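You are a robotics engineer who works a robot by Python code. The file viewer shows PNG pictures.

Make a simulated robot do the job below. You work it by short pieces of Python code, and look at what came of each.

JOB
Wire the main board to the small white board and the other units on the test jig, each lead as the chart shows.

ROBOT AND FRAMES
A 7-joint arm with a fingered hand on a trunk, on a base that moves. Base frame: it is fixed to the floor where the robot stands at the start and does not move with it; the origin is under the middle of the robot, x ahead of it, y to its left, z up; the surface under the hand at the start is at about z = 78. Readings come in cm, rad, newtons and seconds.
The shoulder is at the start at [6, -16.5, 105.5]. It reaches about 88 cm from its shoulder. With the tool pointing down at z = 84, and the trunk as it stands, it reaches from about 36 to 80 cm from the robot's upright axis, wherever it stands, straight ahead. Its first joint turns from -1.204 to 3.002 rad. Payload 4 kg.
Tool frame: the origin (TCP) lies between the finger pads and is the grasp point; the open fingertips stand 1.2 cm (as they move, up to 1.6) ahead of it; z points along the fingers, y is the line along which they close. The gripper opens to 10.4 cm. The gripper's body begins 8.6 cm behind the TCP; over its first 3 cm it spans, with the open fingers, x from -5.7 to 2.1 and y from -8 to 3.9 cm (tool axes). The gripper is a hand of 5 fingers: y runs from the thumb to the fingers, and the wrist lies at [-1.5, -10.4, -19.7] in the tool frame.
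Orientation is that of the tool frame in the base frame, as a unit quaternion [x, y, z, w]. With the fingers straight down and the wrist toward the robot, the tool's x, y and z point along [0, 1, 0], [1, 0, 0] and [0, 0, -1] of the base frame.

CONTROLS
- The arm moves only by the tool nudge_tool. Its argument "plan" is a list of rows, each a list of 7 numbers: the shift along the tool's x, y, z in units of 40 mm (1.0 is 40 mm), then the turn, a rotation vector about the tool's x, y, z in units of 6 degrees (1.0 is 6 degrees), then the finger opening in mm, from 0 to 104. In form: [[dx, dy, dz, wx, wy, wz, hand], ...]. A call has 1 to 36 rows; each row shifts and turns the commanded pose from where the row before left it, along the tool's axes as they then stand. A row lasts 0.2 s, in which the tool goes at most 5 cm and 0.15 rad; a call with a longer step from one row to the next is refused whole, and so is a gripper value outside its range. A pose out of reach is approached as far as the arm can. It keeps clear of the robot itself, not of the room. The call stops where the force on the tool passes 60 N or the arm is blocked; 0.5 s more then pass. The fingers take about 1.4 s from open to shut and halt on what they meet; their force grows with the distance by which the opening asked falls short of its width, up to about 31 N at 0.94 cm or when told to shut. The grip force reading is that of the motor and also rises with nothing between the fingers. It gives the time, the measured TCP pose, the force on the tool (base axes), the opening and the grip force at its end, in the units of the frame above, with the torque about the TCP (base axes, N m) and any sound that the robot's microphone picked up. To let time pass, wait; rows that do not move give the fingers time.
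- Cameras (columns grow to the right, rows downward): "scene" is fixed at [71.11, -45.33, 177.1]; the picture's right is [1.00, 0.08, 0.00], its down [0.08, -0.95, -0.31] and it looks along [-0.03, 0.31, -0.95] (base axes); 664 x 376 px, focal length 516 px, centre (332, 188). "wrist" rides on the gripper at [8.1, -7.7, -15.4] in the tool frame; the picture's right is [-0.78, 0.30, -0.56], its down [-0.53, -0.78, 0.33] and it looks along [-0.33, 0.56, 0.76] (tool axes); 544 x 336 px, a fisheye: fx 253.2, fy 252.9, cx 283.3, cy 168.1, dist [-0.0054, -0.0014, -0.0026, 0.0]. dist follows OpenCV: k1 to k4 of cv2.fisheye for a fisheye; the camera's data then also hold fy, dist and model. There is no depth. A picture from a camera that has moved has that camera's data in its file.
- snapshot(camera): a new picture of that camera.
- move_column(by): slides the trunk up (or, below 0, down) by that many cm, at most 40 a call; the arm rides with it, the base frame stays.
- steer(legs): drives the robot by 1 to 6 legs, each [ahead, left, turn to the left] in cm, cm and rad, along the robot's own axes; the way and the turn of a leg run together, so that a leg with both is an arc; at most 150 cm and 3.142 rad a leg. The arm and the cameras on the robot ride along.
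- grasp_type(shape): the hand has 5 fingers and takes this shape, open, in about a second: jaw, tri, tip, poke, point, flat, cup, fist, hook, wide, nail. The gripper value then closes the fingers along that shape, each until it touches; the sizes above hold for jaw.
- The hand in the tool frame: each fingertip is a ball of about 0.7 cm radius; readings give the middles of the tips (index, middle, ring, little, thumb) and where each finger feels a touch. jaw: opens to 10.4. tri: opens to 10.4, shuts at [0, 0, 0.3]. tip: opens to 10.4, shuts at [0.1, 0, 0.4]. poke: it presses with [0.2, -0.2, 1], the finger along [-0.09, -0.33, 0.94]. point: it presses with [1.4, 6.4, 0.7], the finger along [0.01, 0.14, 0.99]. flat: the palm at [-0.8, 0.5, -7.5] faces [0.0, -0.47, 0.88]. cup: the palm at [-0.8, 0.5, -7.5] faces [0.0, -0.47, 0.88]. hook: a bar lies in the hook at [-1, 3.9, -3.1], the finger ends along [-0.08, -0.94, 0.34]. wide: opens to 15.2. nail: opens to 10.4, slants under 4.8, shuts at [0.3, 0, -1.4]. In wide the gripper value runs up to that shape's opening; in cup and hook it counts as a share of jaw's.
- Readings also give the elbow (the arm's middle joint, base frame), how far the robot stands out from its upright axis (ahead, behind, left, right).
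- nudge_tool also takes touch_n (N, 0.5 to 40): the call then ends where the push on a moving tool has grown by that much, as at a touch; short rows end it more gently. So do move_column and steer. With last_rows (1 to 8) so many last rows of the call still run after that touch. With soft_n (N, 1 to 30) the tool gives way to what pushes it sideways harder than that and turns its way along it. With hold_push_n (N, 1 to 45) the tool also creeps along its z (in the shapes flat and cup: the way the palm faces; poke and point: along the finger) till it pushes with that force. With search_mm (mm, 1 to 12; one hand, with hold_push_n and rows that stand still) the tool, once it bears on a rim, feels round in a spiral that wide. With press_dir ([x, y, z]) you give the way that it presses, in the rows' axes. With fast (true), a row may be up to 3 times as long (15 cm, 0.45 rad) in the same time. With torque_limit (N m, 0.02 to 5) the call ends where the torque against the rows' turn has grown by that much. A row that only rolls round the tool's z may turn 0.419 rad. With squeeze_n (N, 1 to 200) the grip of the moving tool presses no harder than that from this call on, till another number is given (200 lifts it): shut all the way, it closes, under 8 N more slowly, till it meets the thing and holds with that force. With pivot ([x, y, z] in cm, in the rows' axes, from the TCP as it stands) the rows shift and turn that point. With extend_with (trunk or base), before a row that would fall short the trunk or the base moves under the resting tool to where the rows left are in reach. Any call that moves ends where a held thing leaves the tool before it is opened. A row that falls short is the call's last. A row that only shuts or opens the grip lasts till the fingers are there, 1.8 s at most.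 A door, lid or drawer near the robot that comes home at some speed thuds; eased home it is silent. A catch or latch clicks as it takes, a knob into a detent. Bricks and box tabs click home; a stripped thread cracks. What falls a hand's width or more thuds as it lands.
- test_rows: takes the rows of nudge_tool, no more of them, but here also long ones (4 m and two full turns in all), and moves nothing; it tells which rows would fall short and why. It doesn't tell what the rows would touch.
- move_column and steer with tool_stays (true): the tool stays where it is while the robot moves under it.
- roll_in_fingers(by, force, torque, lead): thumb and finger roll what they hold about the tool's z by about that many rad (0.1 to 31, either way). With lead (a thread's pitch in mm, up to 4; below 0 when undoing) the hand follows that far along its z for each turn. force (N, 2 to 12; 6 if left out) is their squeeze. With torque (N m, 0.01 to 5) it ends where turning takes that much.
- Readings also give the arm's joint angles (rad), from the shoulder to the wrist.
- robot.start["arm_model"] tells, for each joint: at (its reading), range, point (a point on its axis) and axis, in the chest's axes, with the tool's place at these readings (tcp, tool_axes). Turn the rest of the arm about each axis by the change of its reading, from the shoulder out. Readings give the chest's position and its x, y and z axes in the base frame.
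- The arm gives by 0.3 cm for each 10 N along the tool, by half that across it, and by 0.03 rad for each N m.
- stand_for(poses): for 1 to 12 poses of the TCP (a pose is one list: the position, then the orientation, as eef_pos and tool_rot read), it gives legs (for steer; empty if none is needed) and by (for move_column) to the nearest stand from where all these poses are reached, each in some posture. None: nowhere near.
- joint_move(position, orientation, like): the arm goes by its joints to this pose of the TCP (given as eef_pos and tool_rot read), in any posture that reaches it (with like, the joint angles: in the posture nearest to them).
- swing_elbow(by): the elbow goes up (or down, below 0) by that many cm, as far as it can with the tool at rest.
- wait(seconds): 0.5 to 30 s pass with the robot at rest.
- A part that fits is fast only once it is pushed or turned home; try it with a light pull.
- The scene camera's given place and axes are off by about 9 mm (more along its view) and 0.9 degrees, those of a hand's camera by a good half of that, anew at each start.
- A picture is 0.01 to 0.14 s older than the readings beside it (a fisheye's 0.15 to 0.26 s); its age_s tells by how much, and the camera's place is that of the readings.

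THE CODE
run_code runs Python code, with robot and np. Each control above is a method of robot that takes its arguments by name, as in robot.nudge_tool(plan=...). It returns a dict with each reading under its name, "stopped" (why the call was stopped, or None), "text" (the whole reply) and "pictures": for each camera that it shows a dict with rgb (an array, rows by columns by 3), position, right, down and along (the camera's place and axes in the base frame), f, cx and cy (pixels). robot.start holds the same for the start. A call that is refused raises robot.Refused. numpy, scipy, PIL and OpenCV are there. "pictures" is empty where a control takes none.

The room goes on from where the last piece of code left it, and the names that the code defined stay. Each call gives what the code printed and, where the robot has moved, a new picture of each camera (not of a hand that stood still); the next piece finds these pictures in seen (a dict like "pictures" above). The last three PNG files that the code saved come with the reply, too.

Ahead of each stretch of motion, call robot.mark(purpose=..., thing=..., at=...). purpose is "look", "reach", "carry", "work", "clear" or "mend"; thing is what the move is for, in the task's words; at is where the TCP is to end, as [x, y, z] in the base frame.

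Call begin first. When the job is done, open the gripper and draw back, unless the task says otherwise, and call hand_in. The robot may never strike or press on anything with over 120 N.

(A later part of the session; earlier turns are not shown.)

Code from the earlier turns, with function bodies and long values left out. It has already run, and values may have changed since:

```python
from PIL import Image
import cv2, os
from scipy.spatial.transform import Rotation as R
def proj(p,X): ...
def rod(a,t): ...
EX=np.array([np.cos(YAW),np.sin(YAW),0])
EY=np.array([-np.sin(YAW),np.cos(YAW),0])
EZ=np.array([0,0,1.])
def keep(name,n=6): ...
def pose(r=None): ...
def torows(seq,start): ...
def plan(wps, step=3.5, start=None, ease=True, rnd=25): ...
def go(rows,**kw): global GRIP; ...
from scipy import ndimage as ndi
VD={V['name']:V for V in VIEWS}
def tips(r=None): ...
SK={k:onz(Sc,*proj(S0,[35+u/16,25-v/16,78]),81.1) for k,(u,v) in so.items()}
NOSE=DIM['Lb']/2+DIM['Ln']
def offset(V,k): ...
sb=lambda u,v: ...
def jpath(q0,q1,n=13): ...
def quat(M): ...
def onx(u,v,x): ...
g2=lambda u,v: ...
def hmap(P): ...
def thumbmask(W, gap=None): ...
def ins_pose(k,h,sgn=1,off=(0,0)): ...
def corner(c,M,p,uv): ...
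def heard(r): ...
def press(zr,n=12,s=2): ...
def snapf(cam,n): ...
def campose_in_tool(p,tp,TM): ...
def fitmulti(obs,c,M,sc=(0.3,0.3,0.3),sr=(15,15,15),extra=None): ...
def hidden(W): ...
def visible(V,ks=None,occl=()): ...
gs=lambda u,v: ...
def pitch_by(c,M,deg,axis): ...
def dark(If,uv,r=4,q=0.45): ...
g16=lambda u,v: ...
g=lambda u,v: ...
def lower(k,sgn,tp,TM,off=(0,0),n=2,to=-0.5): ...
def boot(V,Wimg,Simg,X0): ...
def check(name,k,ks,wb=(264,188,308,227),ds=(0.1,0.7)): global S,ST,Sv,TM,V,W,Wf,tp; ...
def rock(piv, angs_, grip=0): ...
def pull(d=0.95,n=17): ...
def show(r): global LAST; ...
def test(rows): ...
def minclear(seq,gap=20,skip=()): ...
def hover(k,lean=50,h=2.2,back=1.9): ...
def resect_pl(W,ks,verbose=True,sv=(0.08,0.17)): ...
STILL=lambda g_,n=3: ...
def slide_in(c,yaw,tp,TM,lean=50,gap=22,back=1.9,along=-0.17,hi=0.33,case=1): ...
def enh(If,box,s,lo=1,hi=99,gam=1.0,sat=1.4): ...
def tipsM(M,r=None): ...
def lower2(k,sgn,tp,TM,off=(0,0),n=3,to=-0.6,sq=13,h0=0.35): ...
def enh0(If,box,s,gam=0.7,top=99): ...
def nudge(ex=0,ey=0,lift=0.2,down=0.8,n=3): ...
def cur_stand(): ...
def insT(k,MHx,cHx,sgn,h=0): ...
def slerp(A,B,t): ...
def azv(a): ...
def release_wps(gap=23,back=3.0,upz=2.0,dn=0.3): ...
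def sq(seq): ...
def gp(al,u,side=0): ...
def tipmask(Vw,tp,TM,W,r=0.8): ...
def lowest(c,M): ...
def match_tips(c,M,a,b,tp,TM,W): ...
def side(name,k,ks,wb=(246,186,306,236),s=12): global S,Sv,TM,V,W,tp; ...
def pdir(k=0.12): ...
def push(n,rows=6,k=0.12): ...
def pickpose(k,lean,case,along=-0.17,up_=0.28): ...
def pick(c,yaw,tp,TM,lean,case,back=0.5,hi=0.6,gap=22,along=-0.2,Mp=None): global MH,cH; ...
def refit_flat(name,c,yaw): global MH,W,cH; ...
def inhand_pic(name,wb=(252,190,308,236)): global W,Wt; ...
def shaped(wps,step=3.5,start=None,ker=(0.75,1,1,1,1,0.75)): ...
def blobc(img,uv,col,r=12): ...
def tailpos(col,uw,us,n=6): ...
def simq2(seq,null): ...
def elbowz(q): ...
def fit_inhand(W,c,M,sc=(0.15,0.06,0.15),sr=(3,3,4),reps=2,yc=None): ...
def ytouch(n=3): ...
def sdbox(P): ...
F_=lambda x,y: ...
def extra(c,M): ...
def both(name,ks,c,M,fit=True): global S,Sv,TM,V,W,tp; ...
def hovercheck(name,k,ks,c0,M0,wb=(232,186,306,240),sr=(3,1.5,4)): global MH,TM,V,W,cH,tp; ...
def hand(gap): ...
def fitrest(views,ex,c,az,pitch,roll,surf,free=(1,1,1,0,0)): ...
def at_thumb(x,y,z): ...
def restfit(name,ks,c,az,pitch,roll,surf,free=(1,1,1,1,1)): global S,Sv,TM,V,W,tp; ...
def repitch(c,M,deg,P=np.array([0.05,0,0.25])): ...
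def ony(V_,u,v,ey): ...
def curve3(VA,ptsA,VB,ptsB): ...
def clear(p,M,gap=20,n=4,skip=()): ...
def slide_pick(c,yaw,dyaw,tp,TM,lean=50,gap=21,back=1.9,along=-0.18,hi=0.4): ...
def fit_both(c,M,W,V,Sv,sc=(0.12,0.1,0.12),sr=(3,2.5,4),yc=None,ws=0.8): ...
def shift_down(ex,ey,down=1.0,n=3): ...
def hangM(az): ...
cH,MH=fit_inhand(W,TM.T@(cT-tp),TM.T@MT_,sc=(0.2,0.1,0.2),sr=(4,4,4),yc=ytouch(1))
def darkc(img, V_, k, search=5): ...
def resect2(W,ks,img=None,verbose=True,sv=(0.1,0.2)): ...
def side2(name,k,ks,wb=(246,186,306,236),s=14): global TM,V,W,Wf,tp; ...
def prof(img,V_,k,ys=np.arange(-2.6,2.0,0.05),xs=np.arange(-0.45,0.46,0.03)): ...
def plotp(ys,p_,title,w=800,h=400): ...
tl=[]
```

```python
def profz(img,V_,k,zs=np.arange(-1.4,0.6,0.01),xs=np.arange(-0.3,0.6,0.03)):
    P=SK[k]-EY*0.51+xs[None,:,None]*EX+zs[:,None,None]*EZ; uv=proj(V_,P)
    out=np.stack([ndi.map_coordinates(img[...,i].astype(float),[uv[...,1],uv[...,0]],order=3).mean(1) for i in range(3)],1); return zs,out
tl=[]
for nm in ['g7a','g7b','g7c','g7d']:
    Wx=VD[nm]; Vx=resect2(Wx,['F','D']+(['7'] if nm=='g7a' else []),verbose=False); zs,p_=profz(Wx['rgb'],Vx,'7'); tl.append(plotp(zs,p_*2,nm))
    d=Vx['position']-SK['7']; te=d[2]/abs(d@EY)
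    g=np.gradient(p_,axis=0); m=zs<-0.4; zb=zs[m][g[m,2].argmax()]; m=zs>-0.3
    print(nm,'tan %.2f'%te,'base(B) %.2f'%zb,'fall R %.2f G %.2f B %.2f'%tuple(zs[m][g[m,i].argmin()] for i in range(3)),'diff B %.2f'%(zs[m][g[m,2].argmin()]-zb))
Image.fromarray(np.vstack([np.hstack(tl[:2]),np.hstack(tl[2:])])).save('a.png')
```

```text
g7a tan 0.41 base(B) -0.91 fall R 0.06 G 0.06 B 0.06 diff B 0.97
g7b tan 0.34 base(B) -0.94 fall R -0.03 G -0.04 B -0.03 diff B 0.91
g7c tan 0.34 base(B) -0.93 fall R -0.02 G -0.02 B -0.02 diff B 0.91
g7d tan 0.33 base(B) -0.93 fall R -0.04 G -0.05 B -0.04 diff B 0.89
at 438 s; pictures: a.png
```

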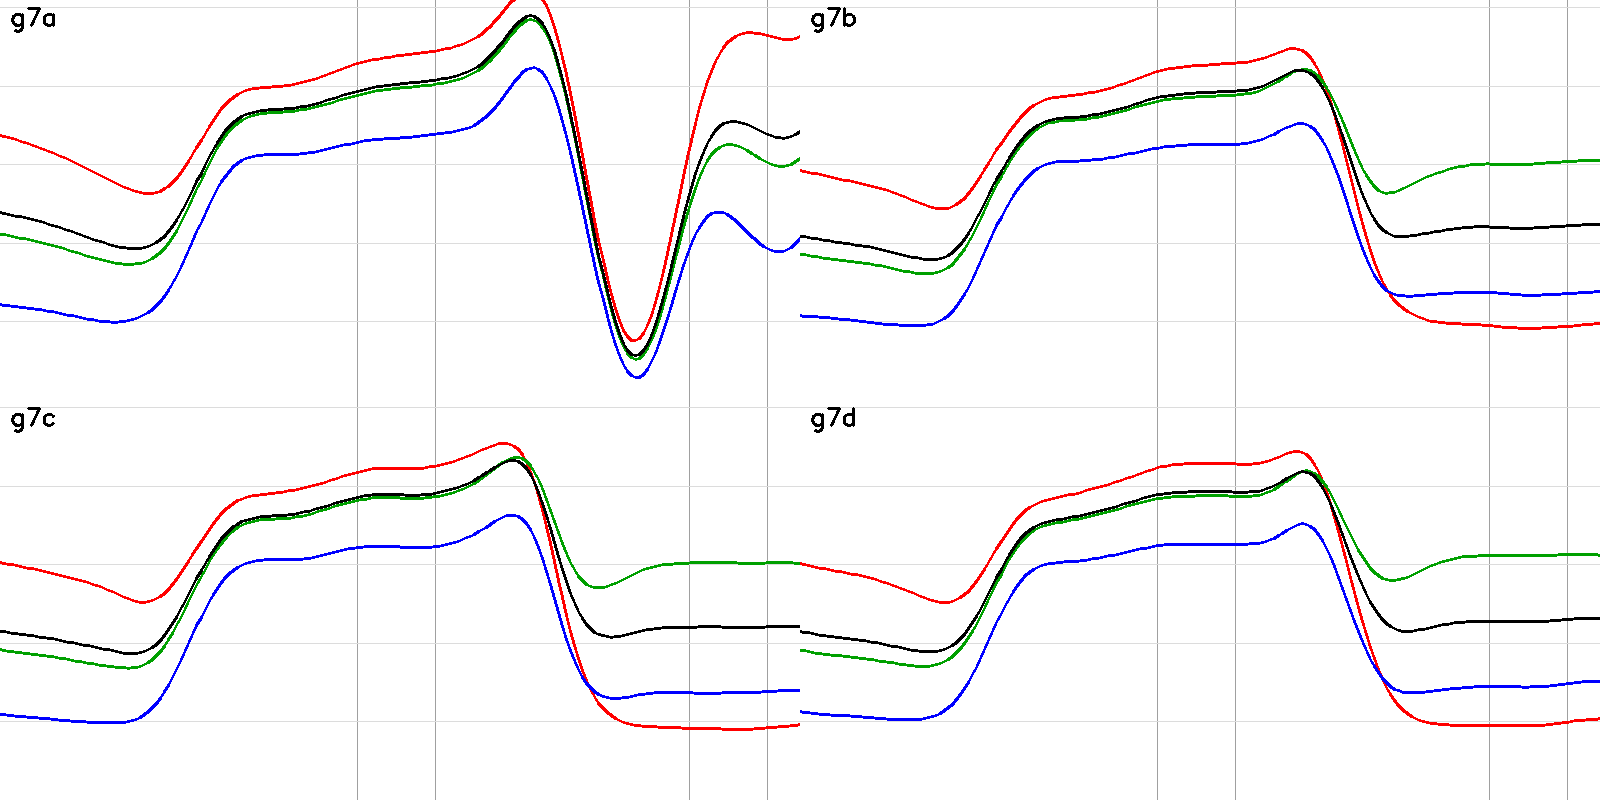

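```python
def rimgap(nm,k,ks,wall=0.89):
    Wx=VD[nm]; Vx=resect2(Wx,ks,verbose=False); zs,p_=profz(Wx['rgb'],Vx,k); d=Vx['position']-SK[k]; te=d[2]/abs(d@EY)
    g=np.gradient(p_,axis=0); m=zs<-0.4; zb=zs[m][g[m,2].argmax()]; m=zs>-0.3; zf=zs[m][g[m,2].argmin()]
    print('tan %.2f base %.2f fall %.2f diff %.2f -> ey %.2f'%(te,zb,zf,zf-zb,(zf-zb-wall)/te-0.21))
nudge(ex=0.0,ey=0.14,lift=0.5,down=0.35); side2('g7e','7',['F','D']); rimgap('g7e','7',['F','D'])
```

```text
t 440.5 p [94.56, -18.53, 82.91] F [-1.2, 0.4, 1.0] grip 13.7 q [0.73, 1.46, -1.72, 2.06, 1.64, 0.29, -1.64]  STOP stopped in row 10: the force on the tool changed by as much 
moved ex -0.06 ey 0.18 depth -0.18
resect2  F(2.8,0.6|-0.94) D(1.5,0.6|-0.89) 
  x [-0.1  -0.03 -0.04  0.01 -0.05  0.06] res [0.1 0. ]
nose tip - socket (ex,ey,z): -0.07 0.18 -0.23  nose lean x -0.2 y 0.2 yaw -0.1  tool-reading [ 0.02 -0.07 -0.11]
tan 0.33 base -0.90 fall 0.01 diff 0.91 -> ey -0.15
at 441 s; pictures: scene, wrist, a.png
```

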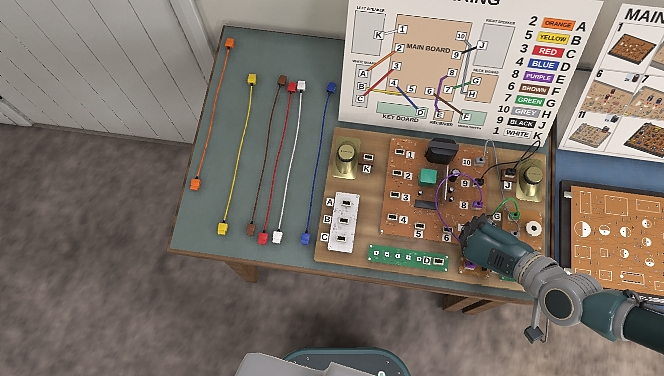

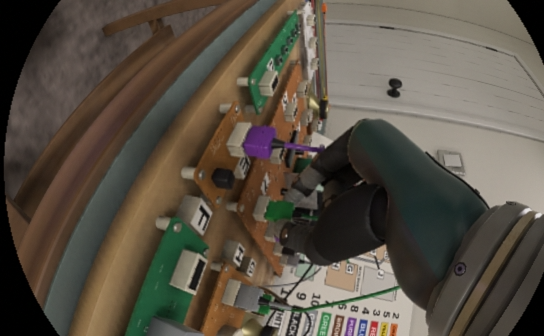

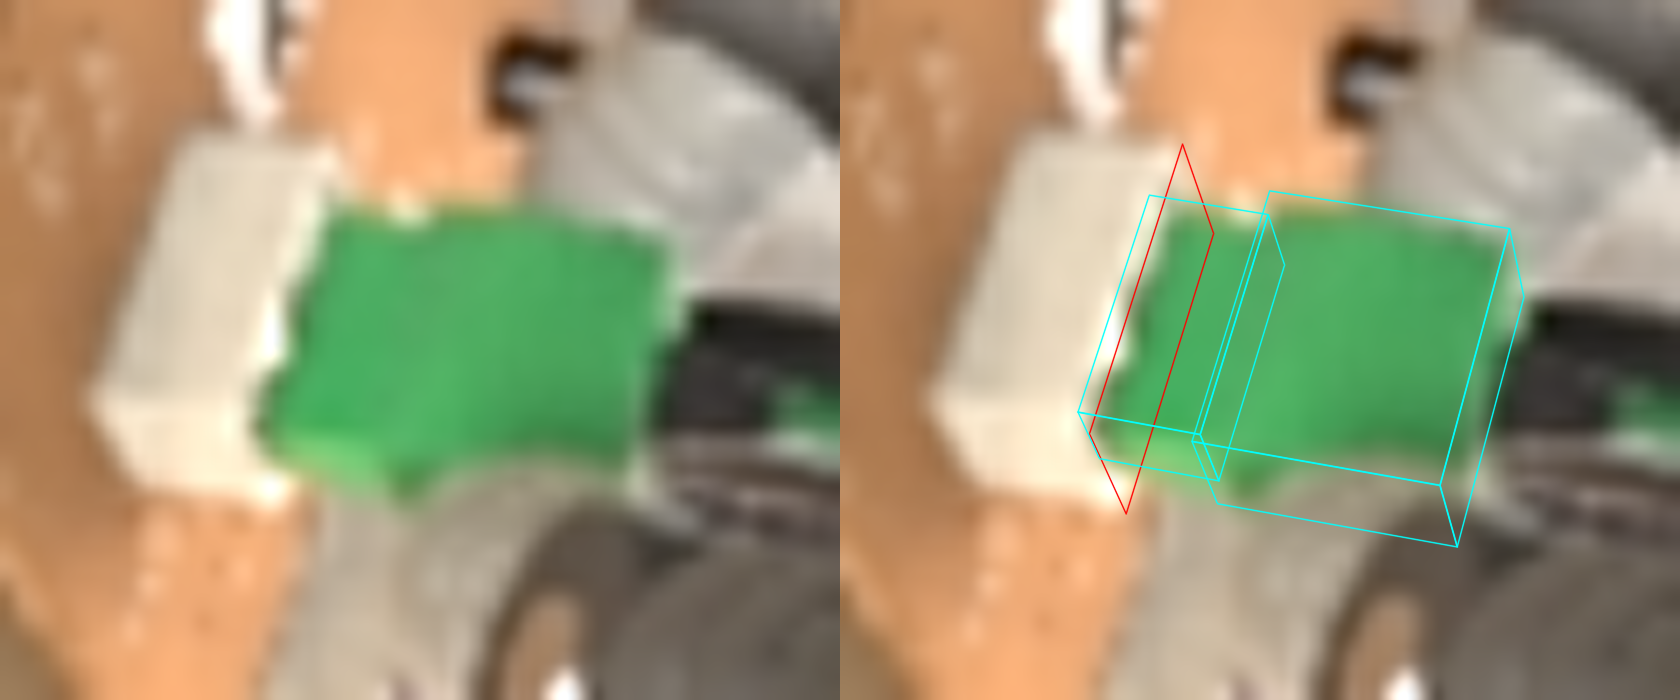

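```python
W=keep('g7e',14); VD['g7e']=W
im=np.full((800,1600,3),255,np.uint8)
for nm,col in zip(['g7a','g7b','g7c','g7d','g7e'],[(0,0,0),(255,0,0),(0,160,0),(0,0,255),(200,0,200)]):
    Wx=VD[nm]; Vx=resect2(Wx,['F','D']+(['7'] if nm=='g7a' else []),verbose=False); zs,p_=profz(Wx['rgb'],Vx,'7',zs=np.arange(-1.4,2.8,0.01)); Y=p_@[.299,.587,.114]
    m=(zs>-1.2)&(zs<-0.6); lo=Y[(zs>-1.2)&(zs<-1.0)].min(); hi=Y[(zs>-0.8)&(zs<-0.7)].mean(); zb=np.interp((lo+hi)/2,Y[(zs>-1.05)&(zs<-0.8)],zs[(zs>-1.05)&(zs<-0.8)])
    Y=Y/Y[(zs>-0.6)&(zs<-0.35)].mean()
    cv2.polylines(im,[np.c_[(zs-zb+0.4)*900,800-Y*640].astype(np.int32)],False,col,2); print(nm,round(zb,3))
for v in np.arange(0,1.4,0.1): cv2.line(im,(int((v+0.4)*900),0),(int((v+0.4)*900),800),(200,200,200),1)
Image.fromarray(im).save('a.png')
```

```text
g7a -0.908
g7b -0.923
g7c -0.919
g7d -0.921
g7e -0.897
at 441 s; pictures: a.png
```

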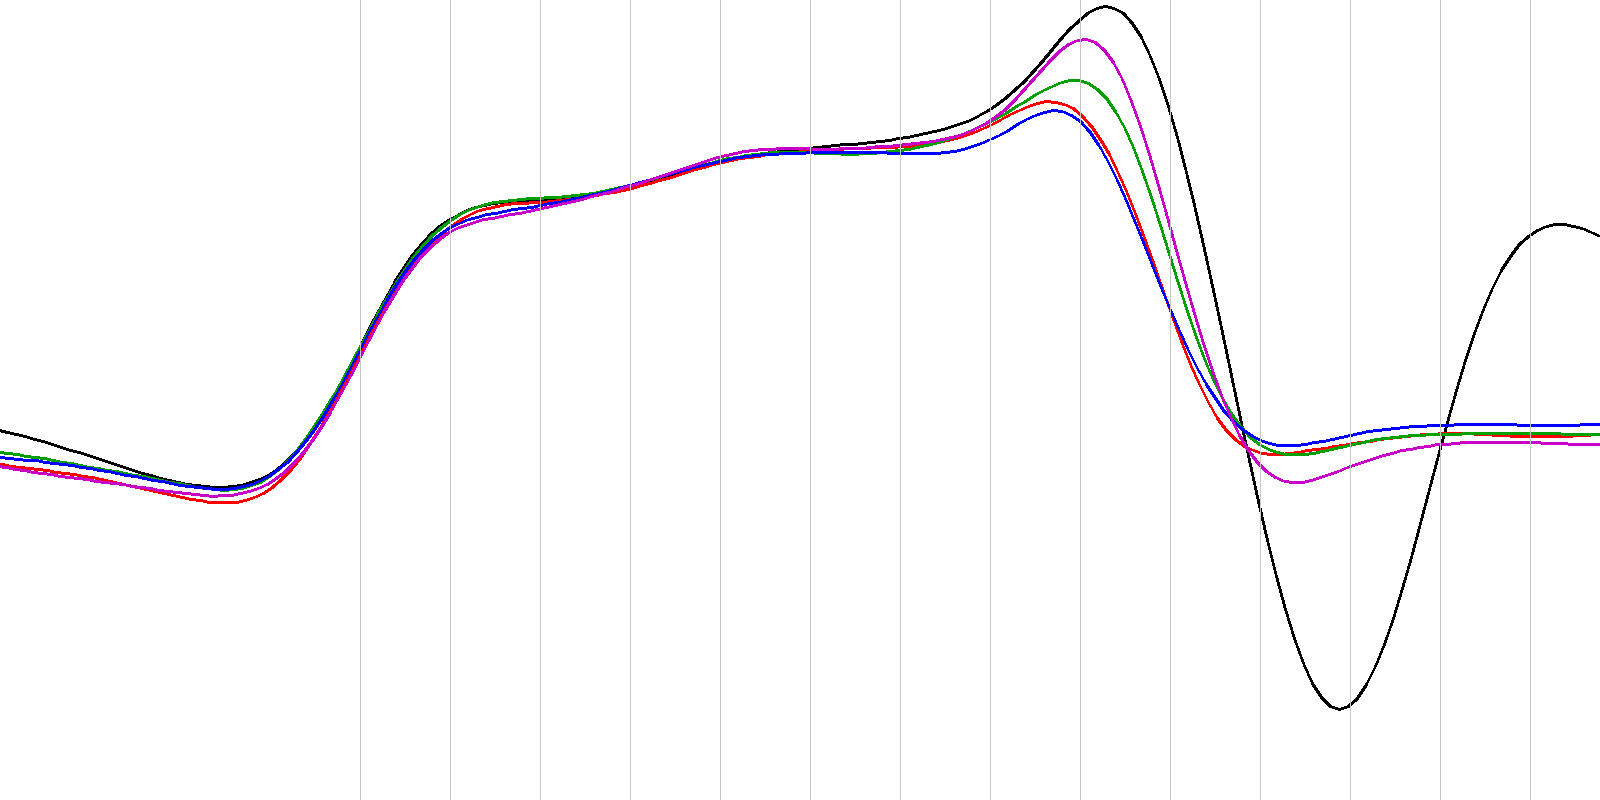

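```python
z1=pose()[0][2]; push(7.5,6,0.05)
if z1-pose()[0][2]>0.36: push(13,8,0.08)
side2('g7f','7',['F','D'])
```

```text
t 441.9 p [94.65, -18.59, 82.72] F [-1.2, 0.4, 6.6] grip 13.5 q [0.73, 1.45, -1.72, 2.06, 1.66, 0.28, -1.67]  
push 7.5: depth -0.37 moved ex 0.09 ey -0.05 tq [0.01, 0.07, 0.01]
resect2  F(0.4,2.5|-0.94) D(0.0,0.6|-0.88) 
  x [-0.03 -0.08  0.07  0.    0.03  0.12] res [0.1 0.1]
nose tip - socket (ex,ey,z): -0.09 0.20 -0.37  nose lean x 0.1 y 0.3 yaw 0.0  tool-reading [-0.1   0.01 -0.05]
at 442 s; pictures: scene, wrist, a.png
```

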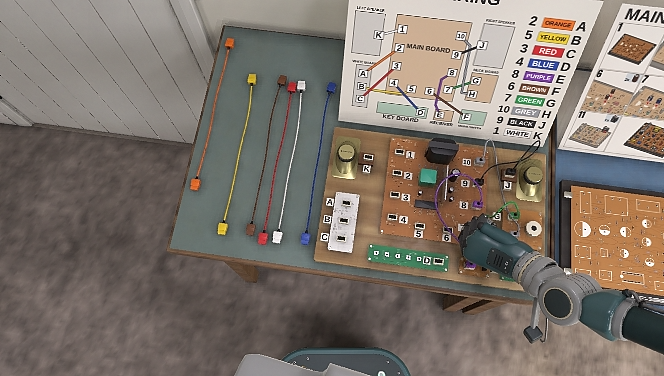

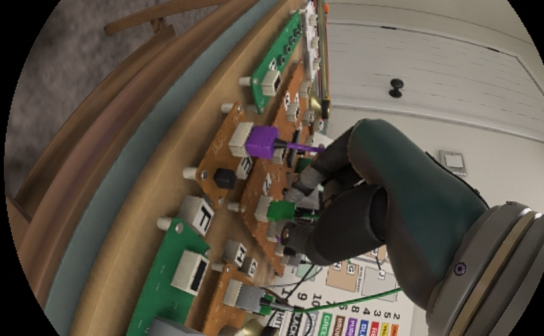

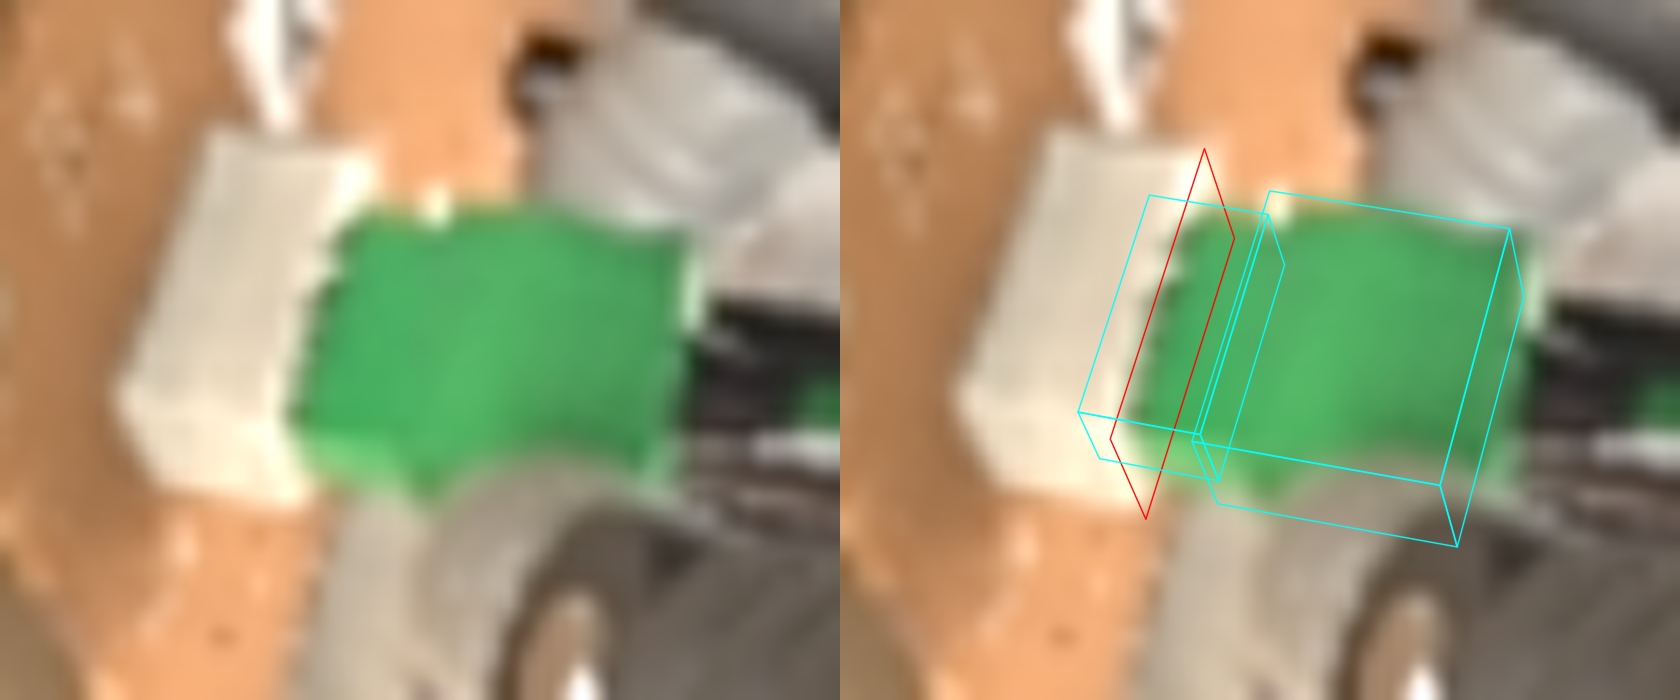

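```python
push(13,8,0.05); side2('g7g','7',['F','D'])
```

```text
t 443.9 p [94.45, -18.53, 82.32] F [-2.4, 0.5, 12.0] grip 13.2 q [0.73, 1.44, -1.72, 2.05, 1.65, 0.3, -1.66]  
push 13: depth -0.77 moved ex -0.20 ey 0.05 tq [0.0, -0.02, -0.04]
resect2  F(-0.6,-1.0|-0.94) D(-0.2,-1.1|-0.85) 
  x [ 0.01  0.05  0.03 -0.07  0.01  0.  ] res [0. 0.]
nose tip - socket (ex,ey,z): -0.16 0.31 -0.69  nose lean x -0.0 y 0.5 yaw -0.1  tool-reading [0.04 0.06 0.02]
at 444 s; pictures: scene, wrist, a.png
```

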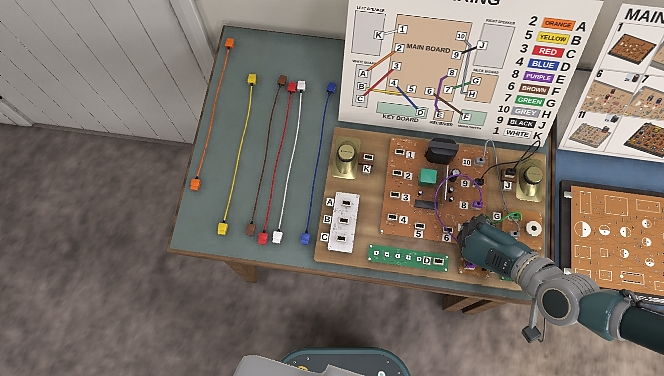

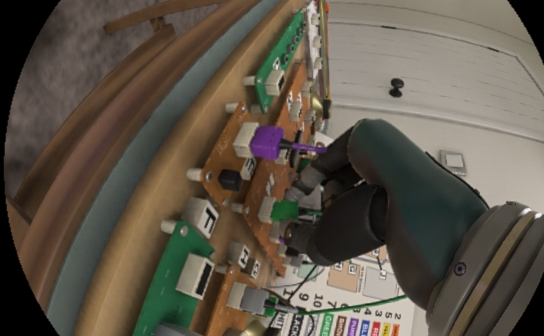

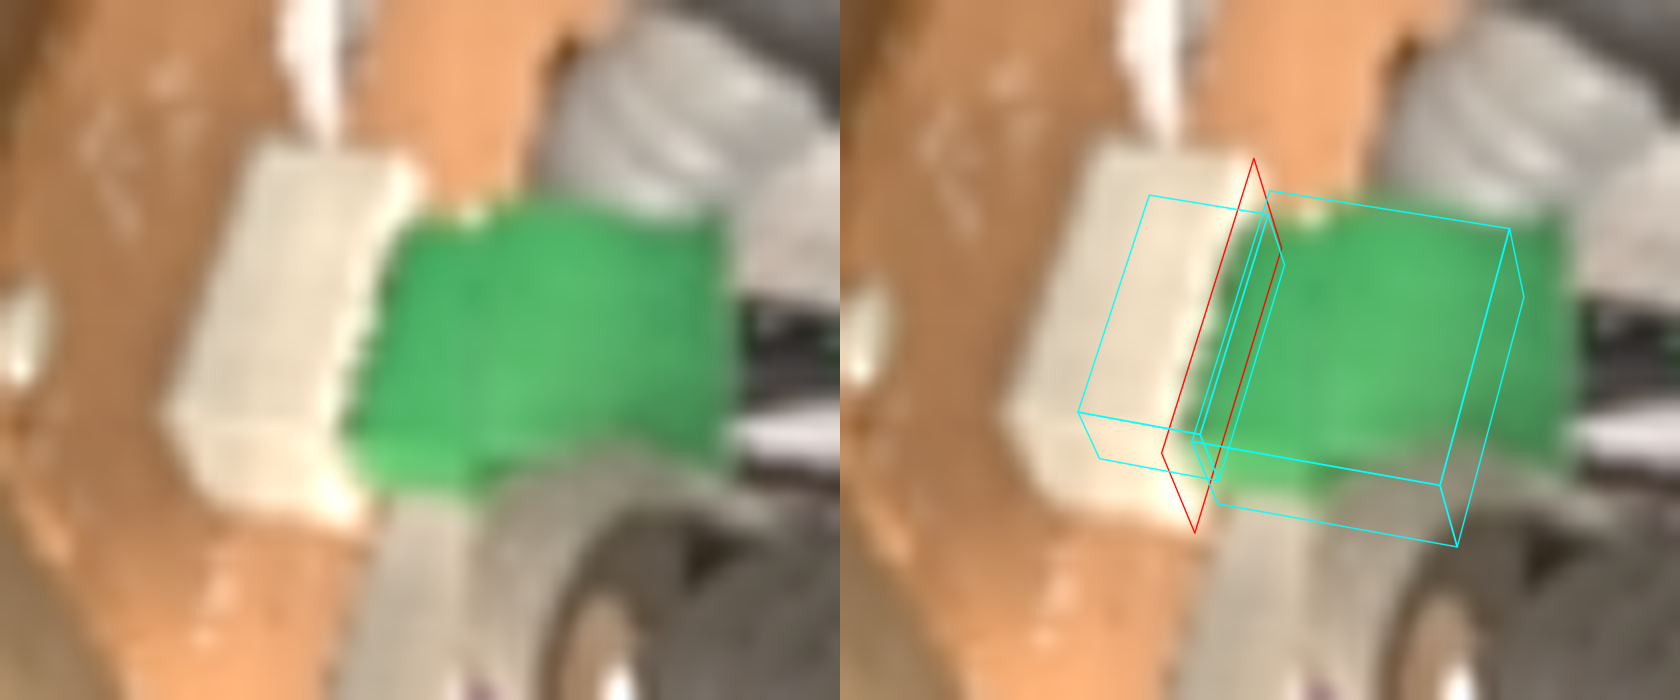

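```python
robot.mark(purpose="mend",thing="green lead's plug caught on the rim of socket 7",at=[float(v) for v in pose()[0]+EZ*1.1])
p0,M0=pose(); r=go(plan([(p0+EZ*1.15+EX*0.08,M0,0)],step=0.4,ease=False)[0]+STILL(0,2)); tips()
W=keep('g7h',8); VD['g7h']=W
c1,M1=fit_inhand(W,cH,MH,sc=(0.15,0.1,0.15),sr=(4,6,6),yc=ytouch(1),reps=3); print(c1-cH,np.degrees(R.from_matrix(MH.T@M1).as_rotvec())); cH,MH=c1,M1
side2('g7h','7',['F','D'])
```

```text
t 445.0 p [94.78, -18.41, 82.99] F [0.1, 0.0, -0.4] grip 12.4 q [0.73, 1.46, -1.71, 2.06, 1.65, 0.27, -1.65]  
tips [0.11, 1.35, 0.42] [-0.04, -1.22, 0.18] touch [[0.0, 0.93, 0.28], None, None, None, [0.0, -0.68, 0.22]]
inhand dx [ 0.05  0.07 -0.11  4.63 -3.98  1.28] e 7.6
[ 0.05  0.07 -0.11] [ 4.63 -3.98  1.28]
resect2  F(2.0,1.4|-0.94) D(1.2,1.0|-0.89) 
  x [-0.07 -0.06 -0.01  0.05 -0.06  0.02] res [0. 0.]
nose tip - socket (ex,ey,z): 0.05 0.08 -0.10  nose lean x 0.9 y -4.2 yaw -4.6  tool-reading [-0.03 -0.06 -0.1 ]
at 445 s; pictures: scene, wrist, a.png
```

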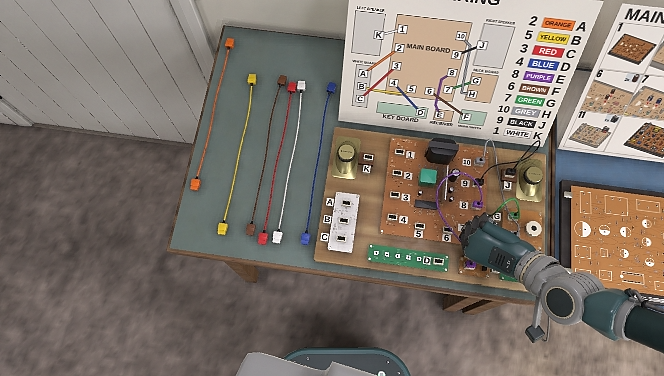

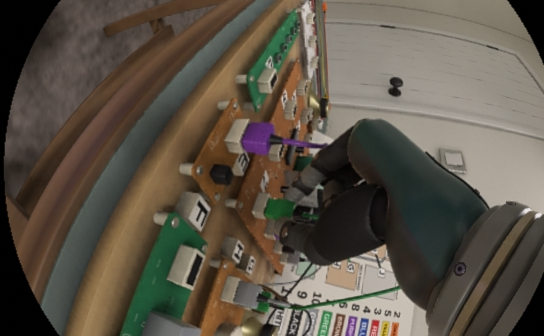

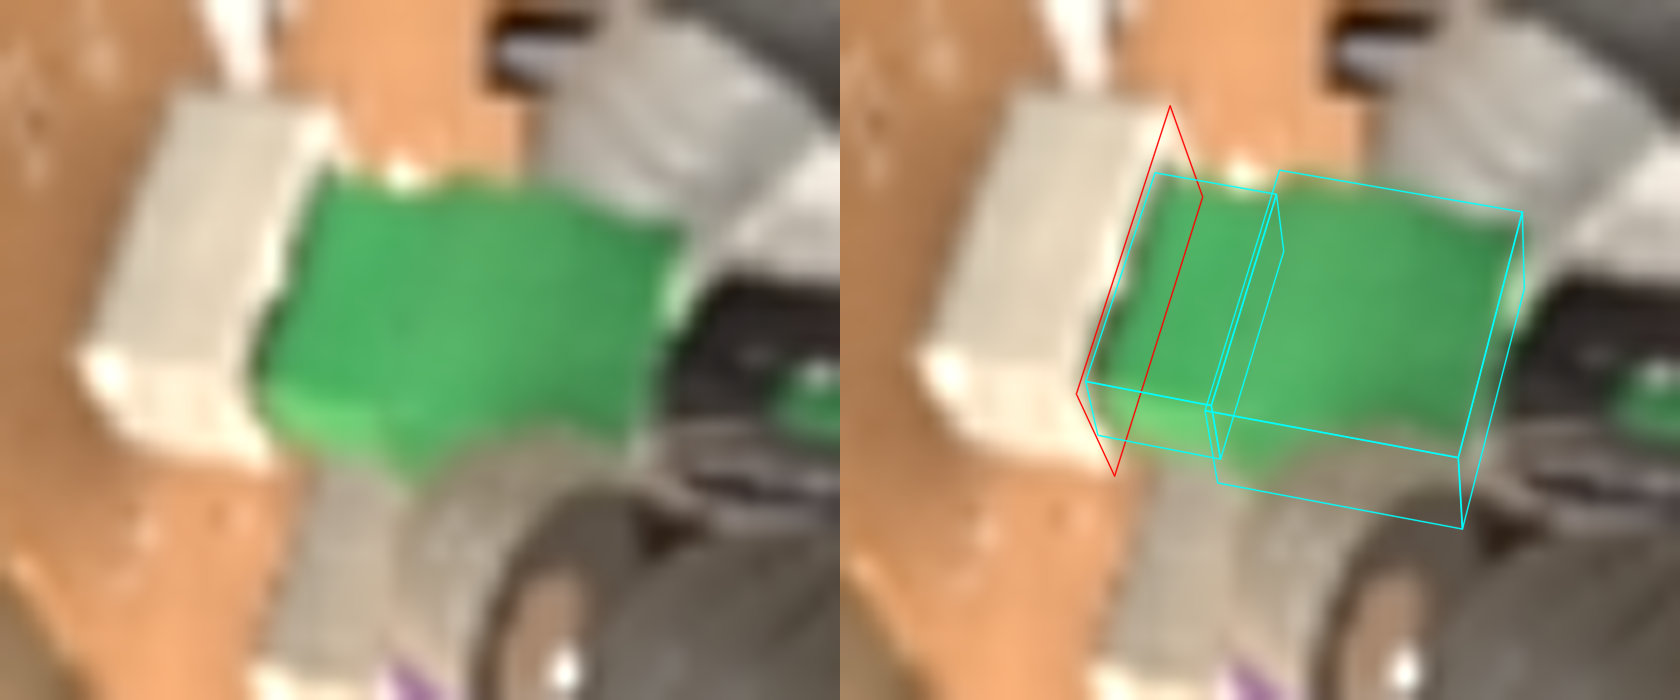

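```python
r=robot.snapshot(camera='wrist'); print([k for k in r if k!='pictures']); print(r['text'][:900])
A=[]
for i in range(10):
    r=robot.snapshot(camera='wrist'); 
    if r.get('touch'): A.append([r['touch'][0],r['touch'][4],r['fingertips'][0],r['fingertips'][4]])
A=np.array(A,float); print(A.shape)
if len(A): print(A.mean(0),A.std(0))
```

```text
['stopped', 'text', 'taken']
taken
(0,)
at 445 s; pictures: none, as the robot has not moved
```

```python
def profx(img,V_,k,zs,xs=np.arange(-1.7,1.7,0.01)):
    P=SK[k]+xs[:,None,None]*EX+np.array(zs)[None,:,None]*EZ; uv=proj(V_,P)
    return xs,np.stack([ndi.map_coordinates(img[...,i].astype(float),[uv[...,1],uv[...,0]],order=3).mean(1) for i in range(3)],1)
def edges(xs,v,lo,hi):
    g=np.linalg.norm(ndi.gaussian_filter1d(np.gradient(v,axis=0),2,axis=0),axis=1); out=[]
    for s in(-1,1):
        m=(s*xs>lo)&(s*xs<hi); w=np.clip(g[m]-0.5*g[m].max(),0,None); out.append(float((w*xs[m]).sum()/w.sum()))
    return out
def exgap(nm,k,ks,zn=(0.25,0.5)):
    Wx=VD[nm]; Vx=resect2(Wx,ks,verbose=False)
    a=edges(*profx(Wx['rgb'],Vx,k,np.arange(-0.6,-0.2,0.04)),0.8,1.5); b=edges(*profx(Wx['rgb'],Vx,k,np.arange(*zn,0.03)),0.45,1.2)
    print(nm,'socket',np.round(a,2),'nose',np.round(b,2),'w %.2f'%(b[1]-b[0]),'ex %.3f'%(np.mean(b)-np.mean(a)))
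    xs=np.arange(-1.6,1.6,0.01); zs=np.arange(2.6,-1.4,-0.01); uv=proj(Vx,SK[k]+xs[None,:,None]*EX+zs[:,None,None]*EZ).astype(np.float32)
    o=cv2.remap(Wx['rgb'].astype(np.float32),uv[...,0],uv[...,1],cv2.INTER_CUBIC); o=(255*np.clip(o/np.percentile(o,99.5),0,1)**0.8).astype(np.uint8)
    x=int((np.mean(a)+1.6)*100); cv2.line(o,(x,0),(x,400),(255,0,0),1); return o
Image.fromarray(np.hstack([exgap(nm,'7',['F','D']) for nm in ['g7b','g7c','g7d','g7e','g7f','g7h']])).save('a.png')
```

```text
g7b socket [-1.16  1.09] nose [-1.14  0.53] w 1.67 ex -0.271
g7c socket [-1.17  1.08] nose [-0.91  0.74] w 1.64 ex -0.038
g7d socket [-1.14  1.1 ] nose [-0.85  0.76] w 1.61 ex -0.018
g7e socket [-1.14  1.11] nose [-0.76  0.78] w 1.53 ex 0.027
g7f socket [-1.14  1.08] nose [-0.8   0.77] w 1.57 ex 0.014
g7h socket [-1.17  1.1 ] nose [-0.75  0.82] w 1.57 ex 0.065
at 445 s; pictures: a.png
```

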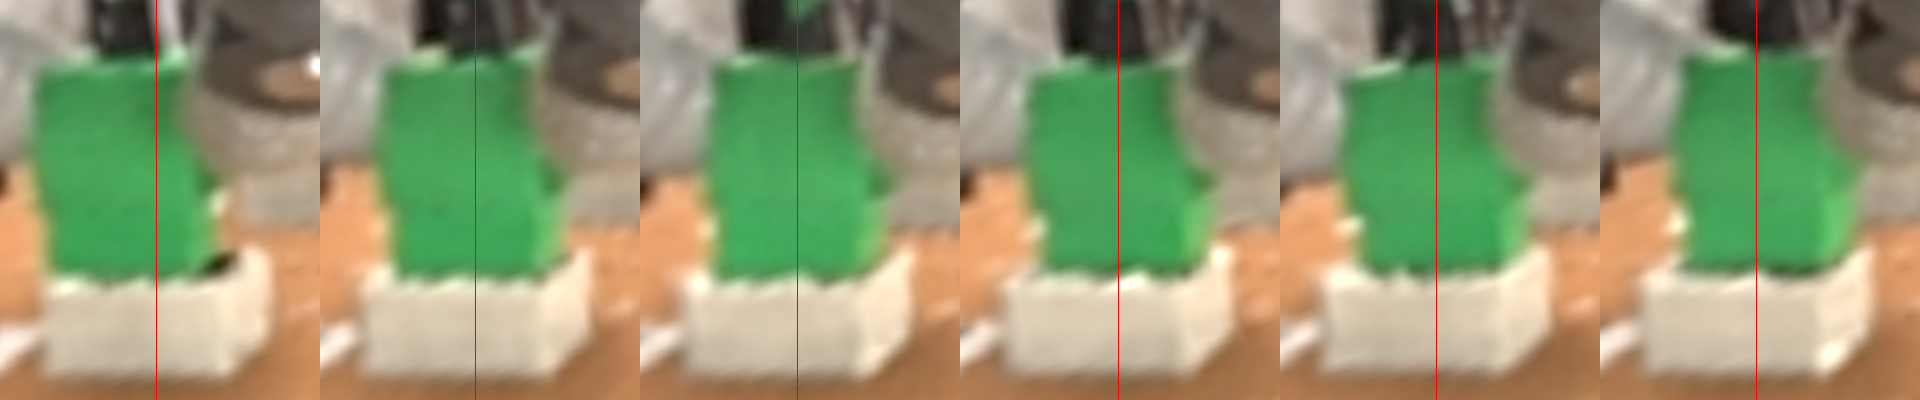

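```python
VD['g7h']=keep('g7h',16)
def rimlr(nm,k,ks):
    Wx=VD[nm]; Vx=resect2(Wx,ks,verbose=False); im=np.full((400,500,3),255,np.uint8)
    for xs,col in((np.arange(-0.5,0.05,0.03),(255,0,0)),(np.arange(0.1,0.65,0.03),(0,0,255))):
        zs,p_=profz(Wx['rgb'],Vx,k,zs=np.arange(-1.4,0.8,0.01),xs=xs); Y=p_@[.299,.587,.114]
        lo=Y[(zs>-1.2)&(zs<-1.0)].min(); hi=Y[(zs>-0.8)&(zs<-0.7)].mean(); m=(zs>-1.05)&(zs<-0.8); zb=np.interp((lo+hi)/2,Y[m],zs[m]); Y=Y/Y[(zs>-0.6)&(zs<-0.35)].mean()
        cv2.polylines(im,[np.c_[(zs-zb-0.55)*600,400-Y*310].astype(np.int32)],False,col,2)
    for v in np.arange(0.6,1.4,0.1): cv2.line(im,(int((v-0.55)*600),0),(int((v-0.55)*600),400),(200,200,200),1)
    for v in np.arange(0.2,1.3,0.1): cv2.line(im,(0,int(400-v*310)),(500,int(400-v*310)),(200,200,200),1)
    cv2.putText(im,nm,(10,380),0,0.8,(0,0,0),2); return im
t=[rimlr(nm,'7',['F','D']) for nm in ['g7c','g7d','g7e','g7f','g7g','g7h']]
Image.fromarray(np.vstack([np.hstack(t[:3]),np.hstack(t[3:])])).save('a.png')
Image.fromarray(cv2.resize(np.hstack([exgap(nm,'7',['F','D']) for nm in ['g7f','g7g','g7h']]),None,fx=2,fy=2)).save('b.png')
```

```text
g7f socket [-1.14  1.08] nose [-0.8   0.77] w 1.57 ex 0.014
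g7g socket [-1.19  1.1 ] nose [-0.91  0.82] w 1.73 ex 0.001
g7h socket [-1.17  1.1 ] nose [-0.75  0.81] w 1.56 ex 0.065
at 445 s; pictures: a.png, b.png
```

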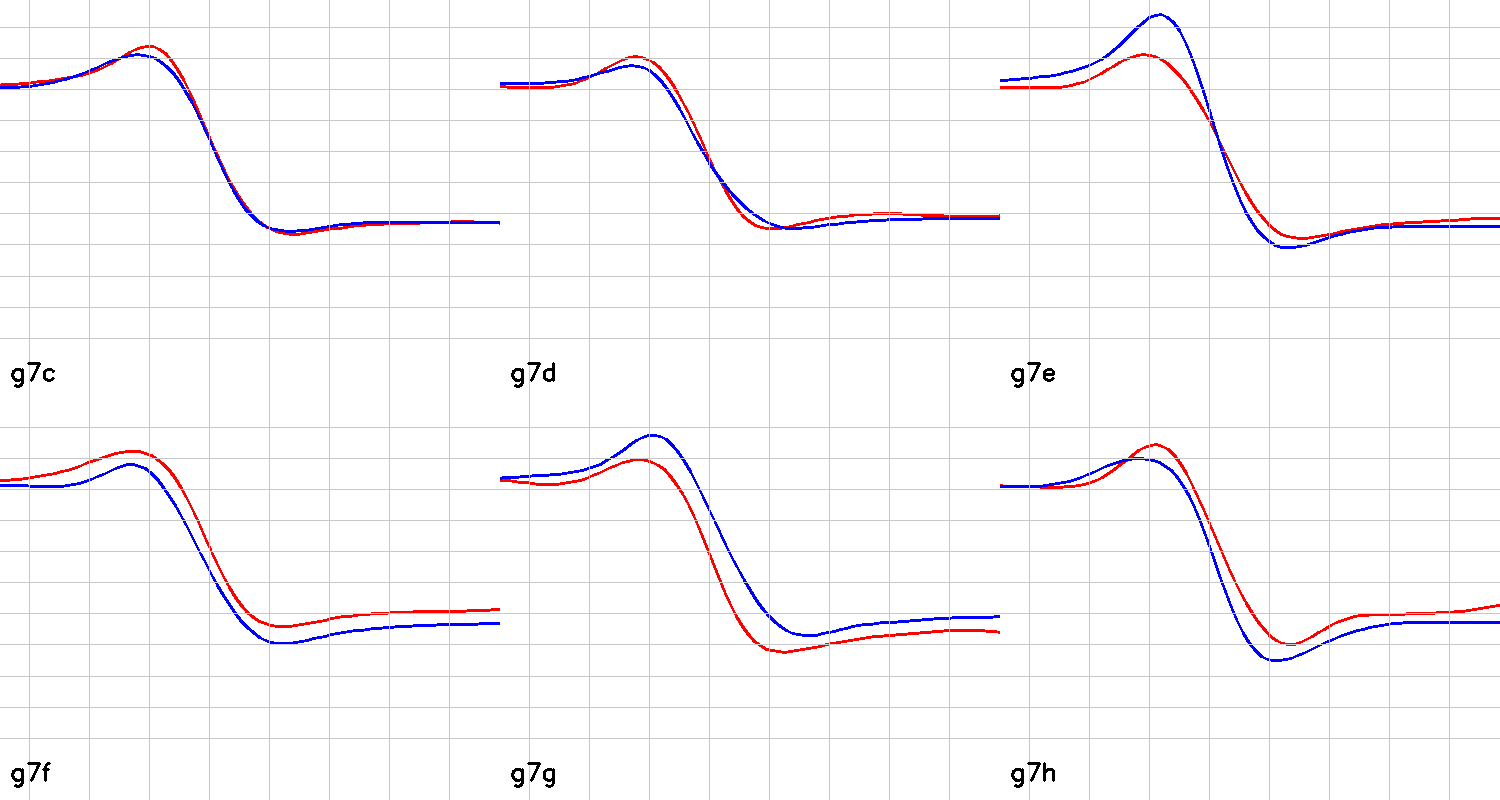

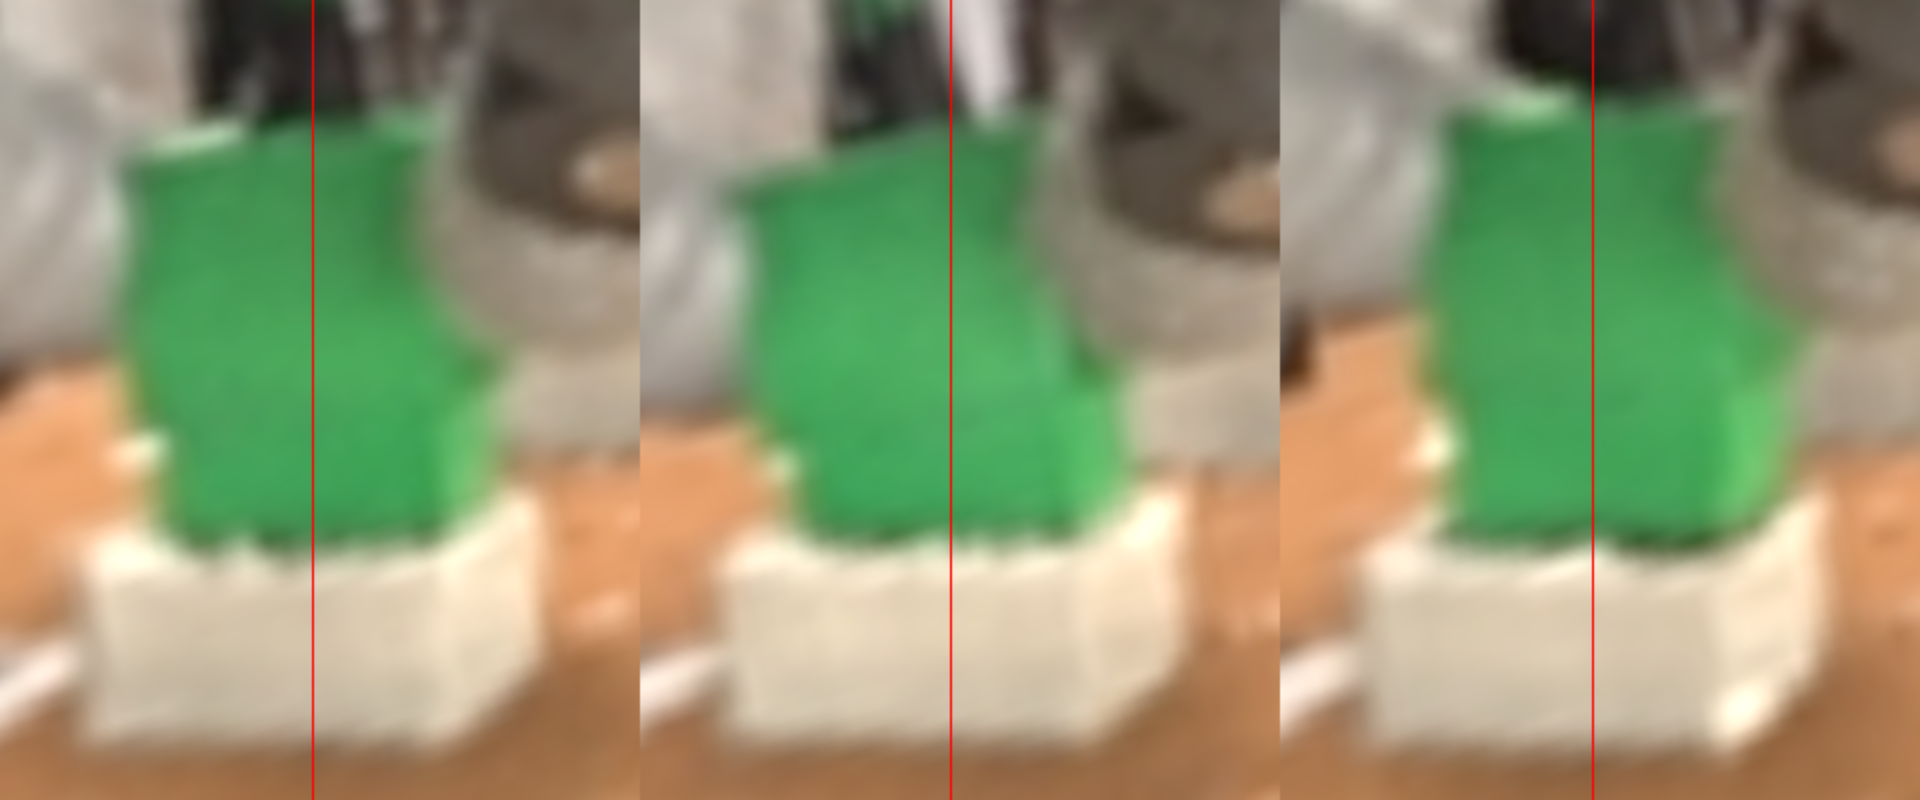

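```python
def adjust(ex=0,ey=0,yaw=0,lx=0,ly=0,lift=0.15,down=0.5,n=3):
    # turn about the nose tip (deg): yaw about EZ; lx, ly: nose swings toward +EX, +EY
    p0,M0=pose(); N_=p0+M0@(cH+MH[:,0]*NOSE); Q=rod(EZ,np.radians(yaw))@rod(EX,np.radians(ly))@rod(EY,-np.radians(lx))
    b=N_+Q@(p0-N_)+EX*ex+EY*ey+EZ*lift; Mb=Q@M0; a=(p0+b)/2+EZ*lift/2
    rows=torows([(a,R.from_rotvec(R.from_matrix(Q).as_rotvec()/2).as_matrix()@M0,0),(b,Mb,0),(b,Mb,0)],(p0,M0))+plan([(b-EZ*(lift+down),Mb,0)],start=(b,Mb,0),step=0.1,ease=False)[0]
    r=go(rows,touch_n=n); p1,M1=pose(); d=p1+M1@(cH+MH[:,0]*NOSE)-N_; print('nose moved ex %.2f ey %.2f z %.2f'%(d@EX,d@EY,d[2])); return r
robot.mark(purpose="work",thing="green lead's plug into socket 7",at=[float(v) for v in ins_pose('7',-0.85,1)[0]])
adjust(ex=-0.09,ey=-0.02,yaw=2,ly=1.5)
VD['g7i']=W=keep('g7i',12); V=resect2(W,['F','D']); offset(V,'7')
Image.fromarray(np.hstack([cv2.resize(np.hstack([exgap(nm,'7',['F','D']) for nm in ['g7c','g7e','g7i']]),None,fx=1.5,fy=1.5),cv2.resize(rimlr('g7i','7',['F','D']),(500,600))])).save('a.png')
```

```text
t 447.1 p [94.54, -18.64, 82.96] F [-0.1, -0.4, 0.8] grip 13.0 q [0.73, 1.46, -1.72, 2.05, 1.5, 0.29, -1.54]  STOP stopped in row 8: the force on the tool changed by as much a
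nose moved ex -0.23 ey -0.20 z -0.03
resect2  F(3.0,1.1|-0.94) D(1.9,0.6|-0.85) 
  x [-0.12 -0.04 -0.01  0.02 -0.07  0.04] res [0. 0.]
nose tip - socket (ex,ey,z): -0.15 -0.10 -0.17  nose lean x 1.2 y -2.8 yaw -2.5  tool-reading [ 0.   -0.05 -0.14]
g7c socket [-1.17  1.08] nose [-0.91  0.74] w 1.64 ex -0.038
g7e socket [-1.14  1.11] nose [-0.76  0.78] w 1.53 ex 0.027
g7i socket [-1.18  1.1 ] nose [-0.98  0.76] w 1.75 ex -0.069
at 447 s; pictures: scene, wrist, a.png
```

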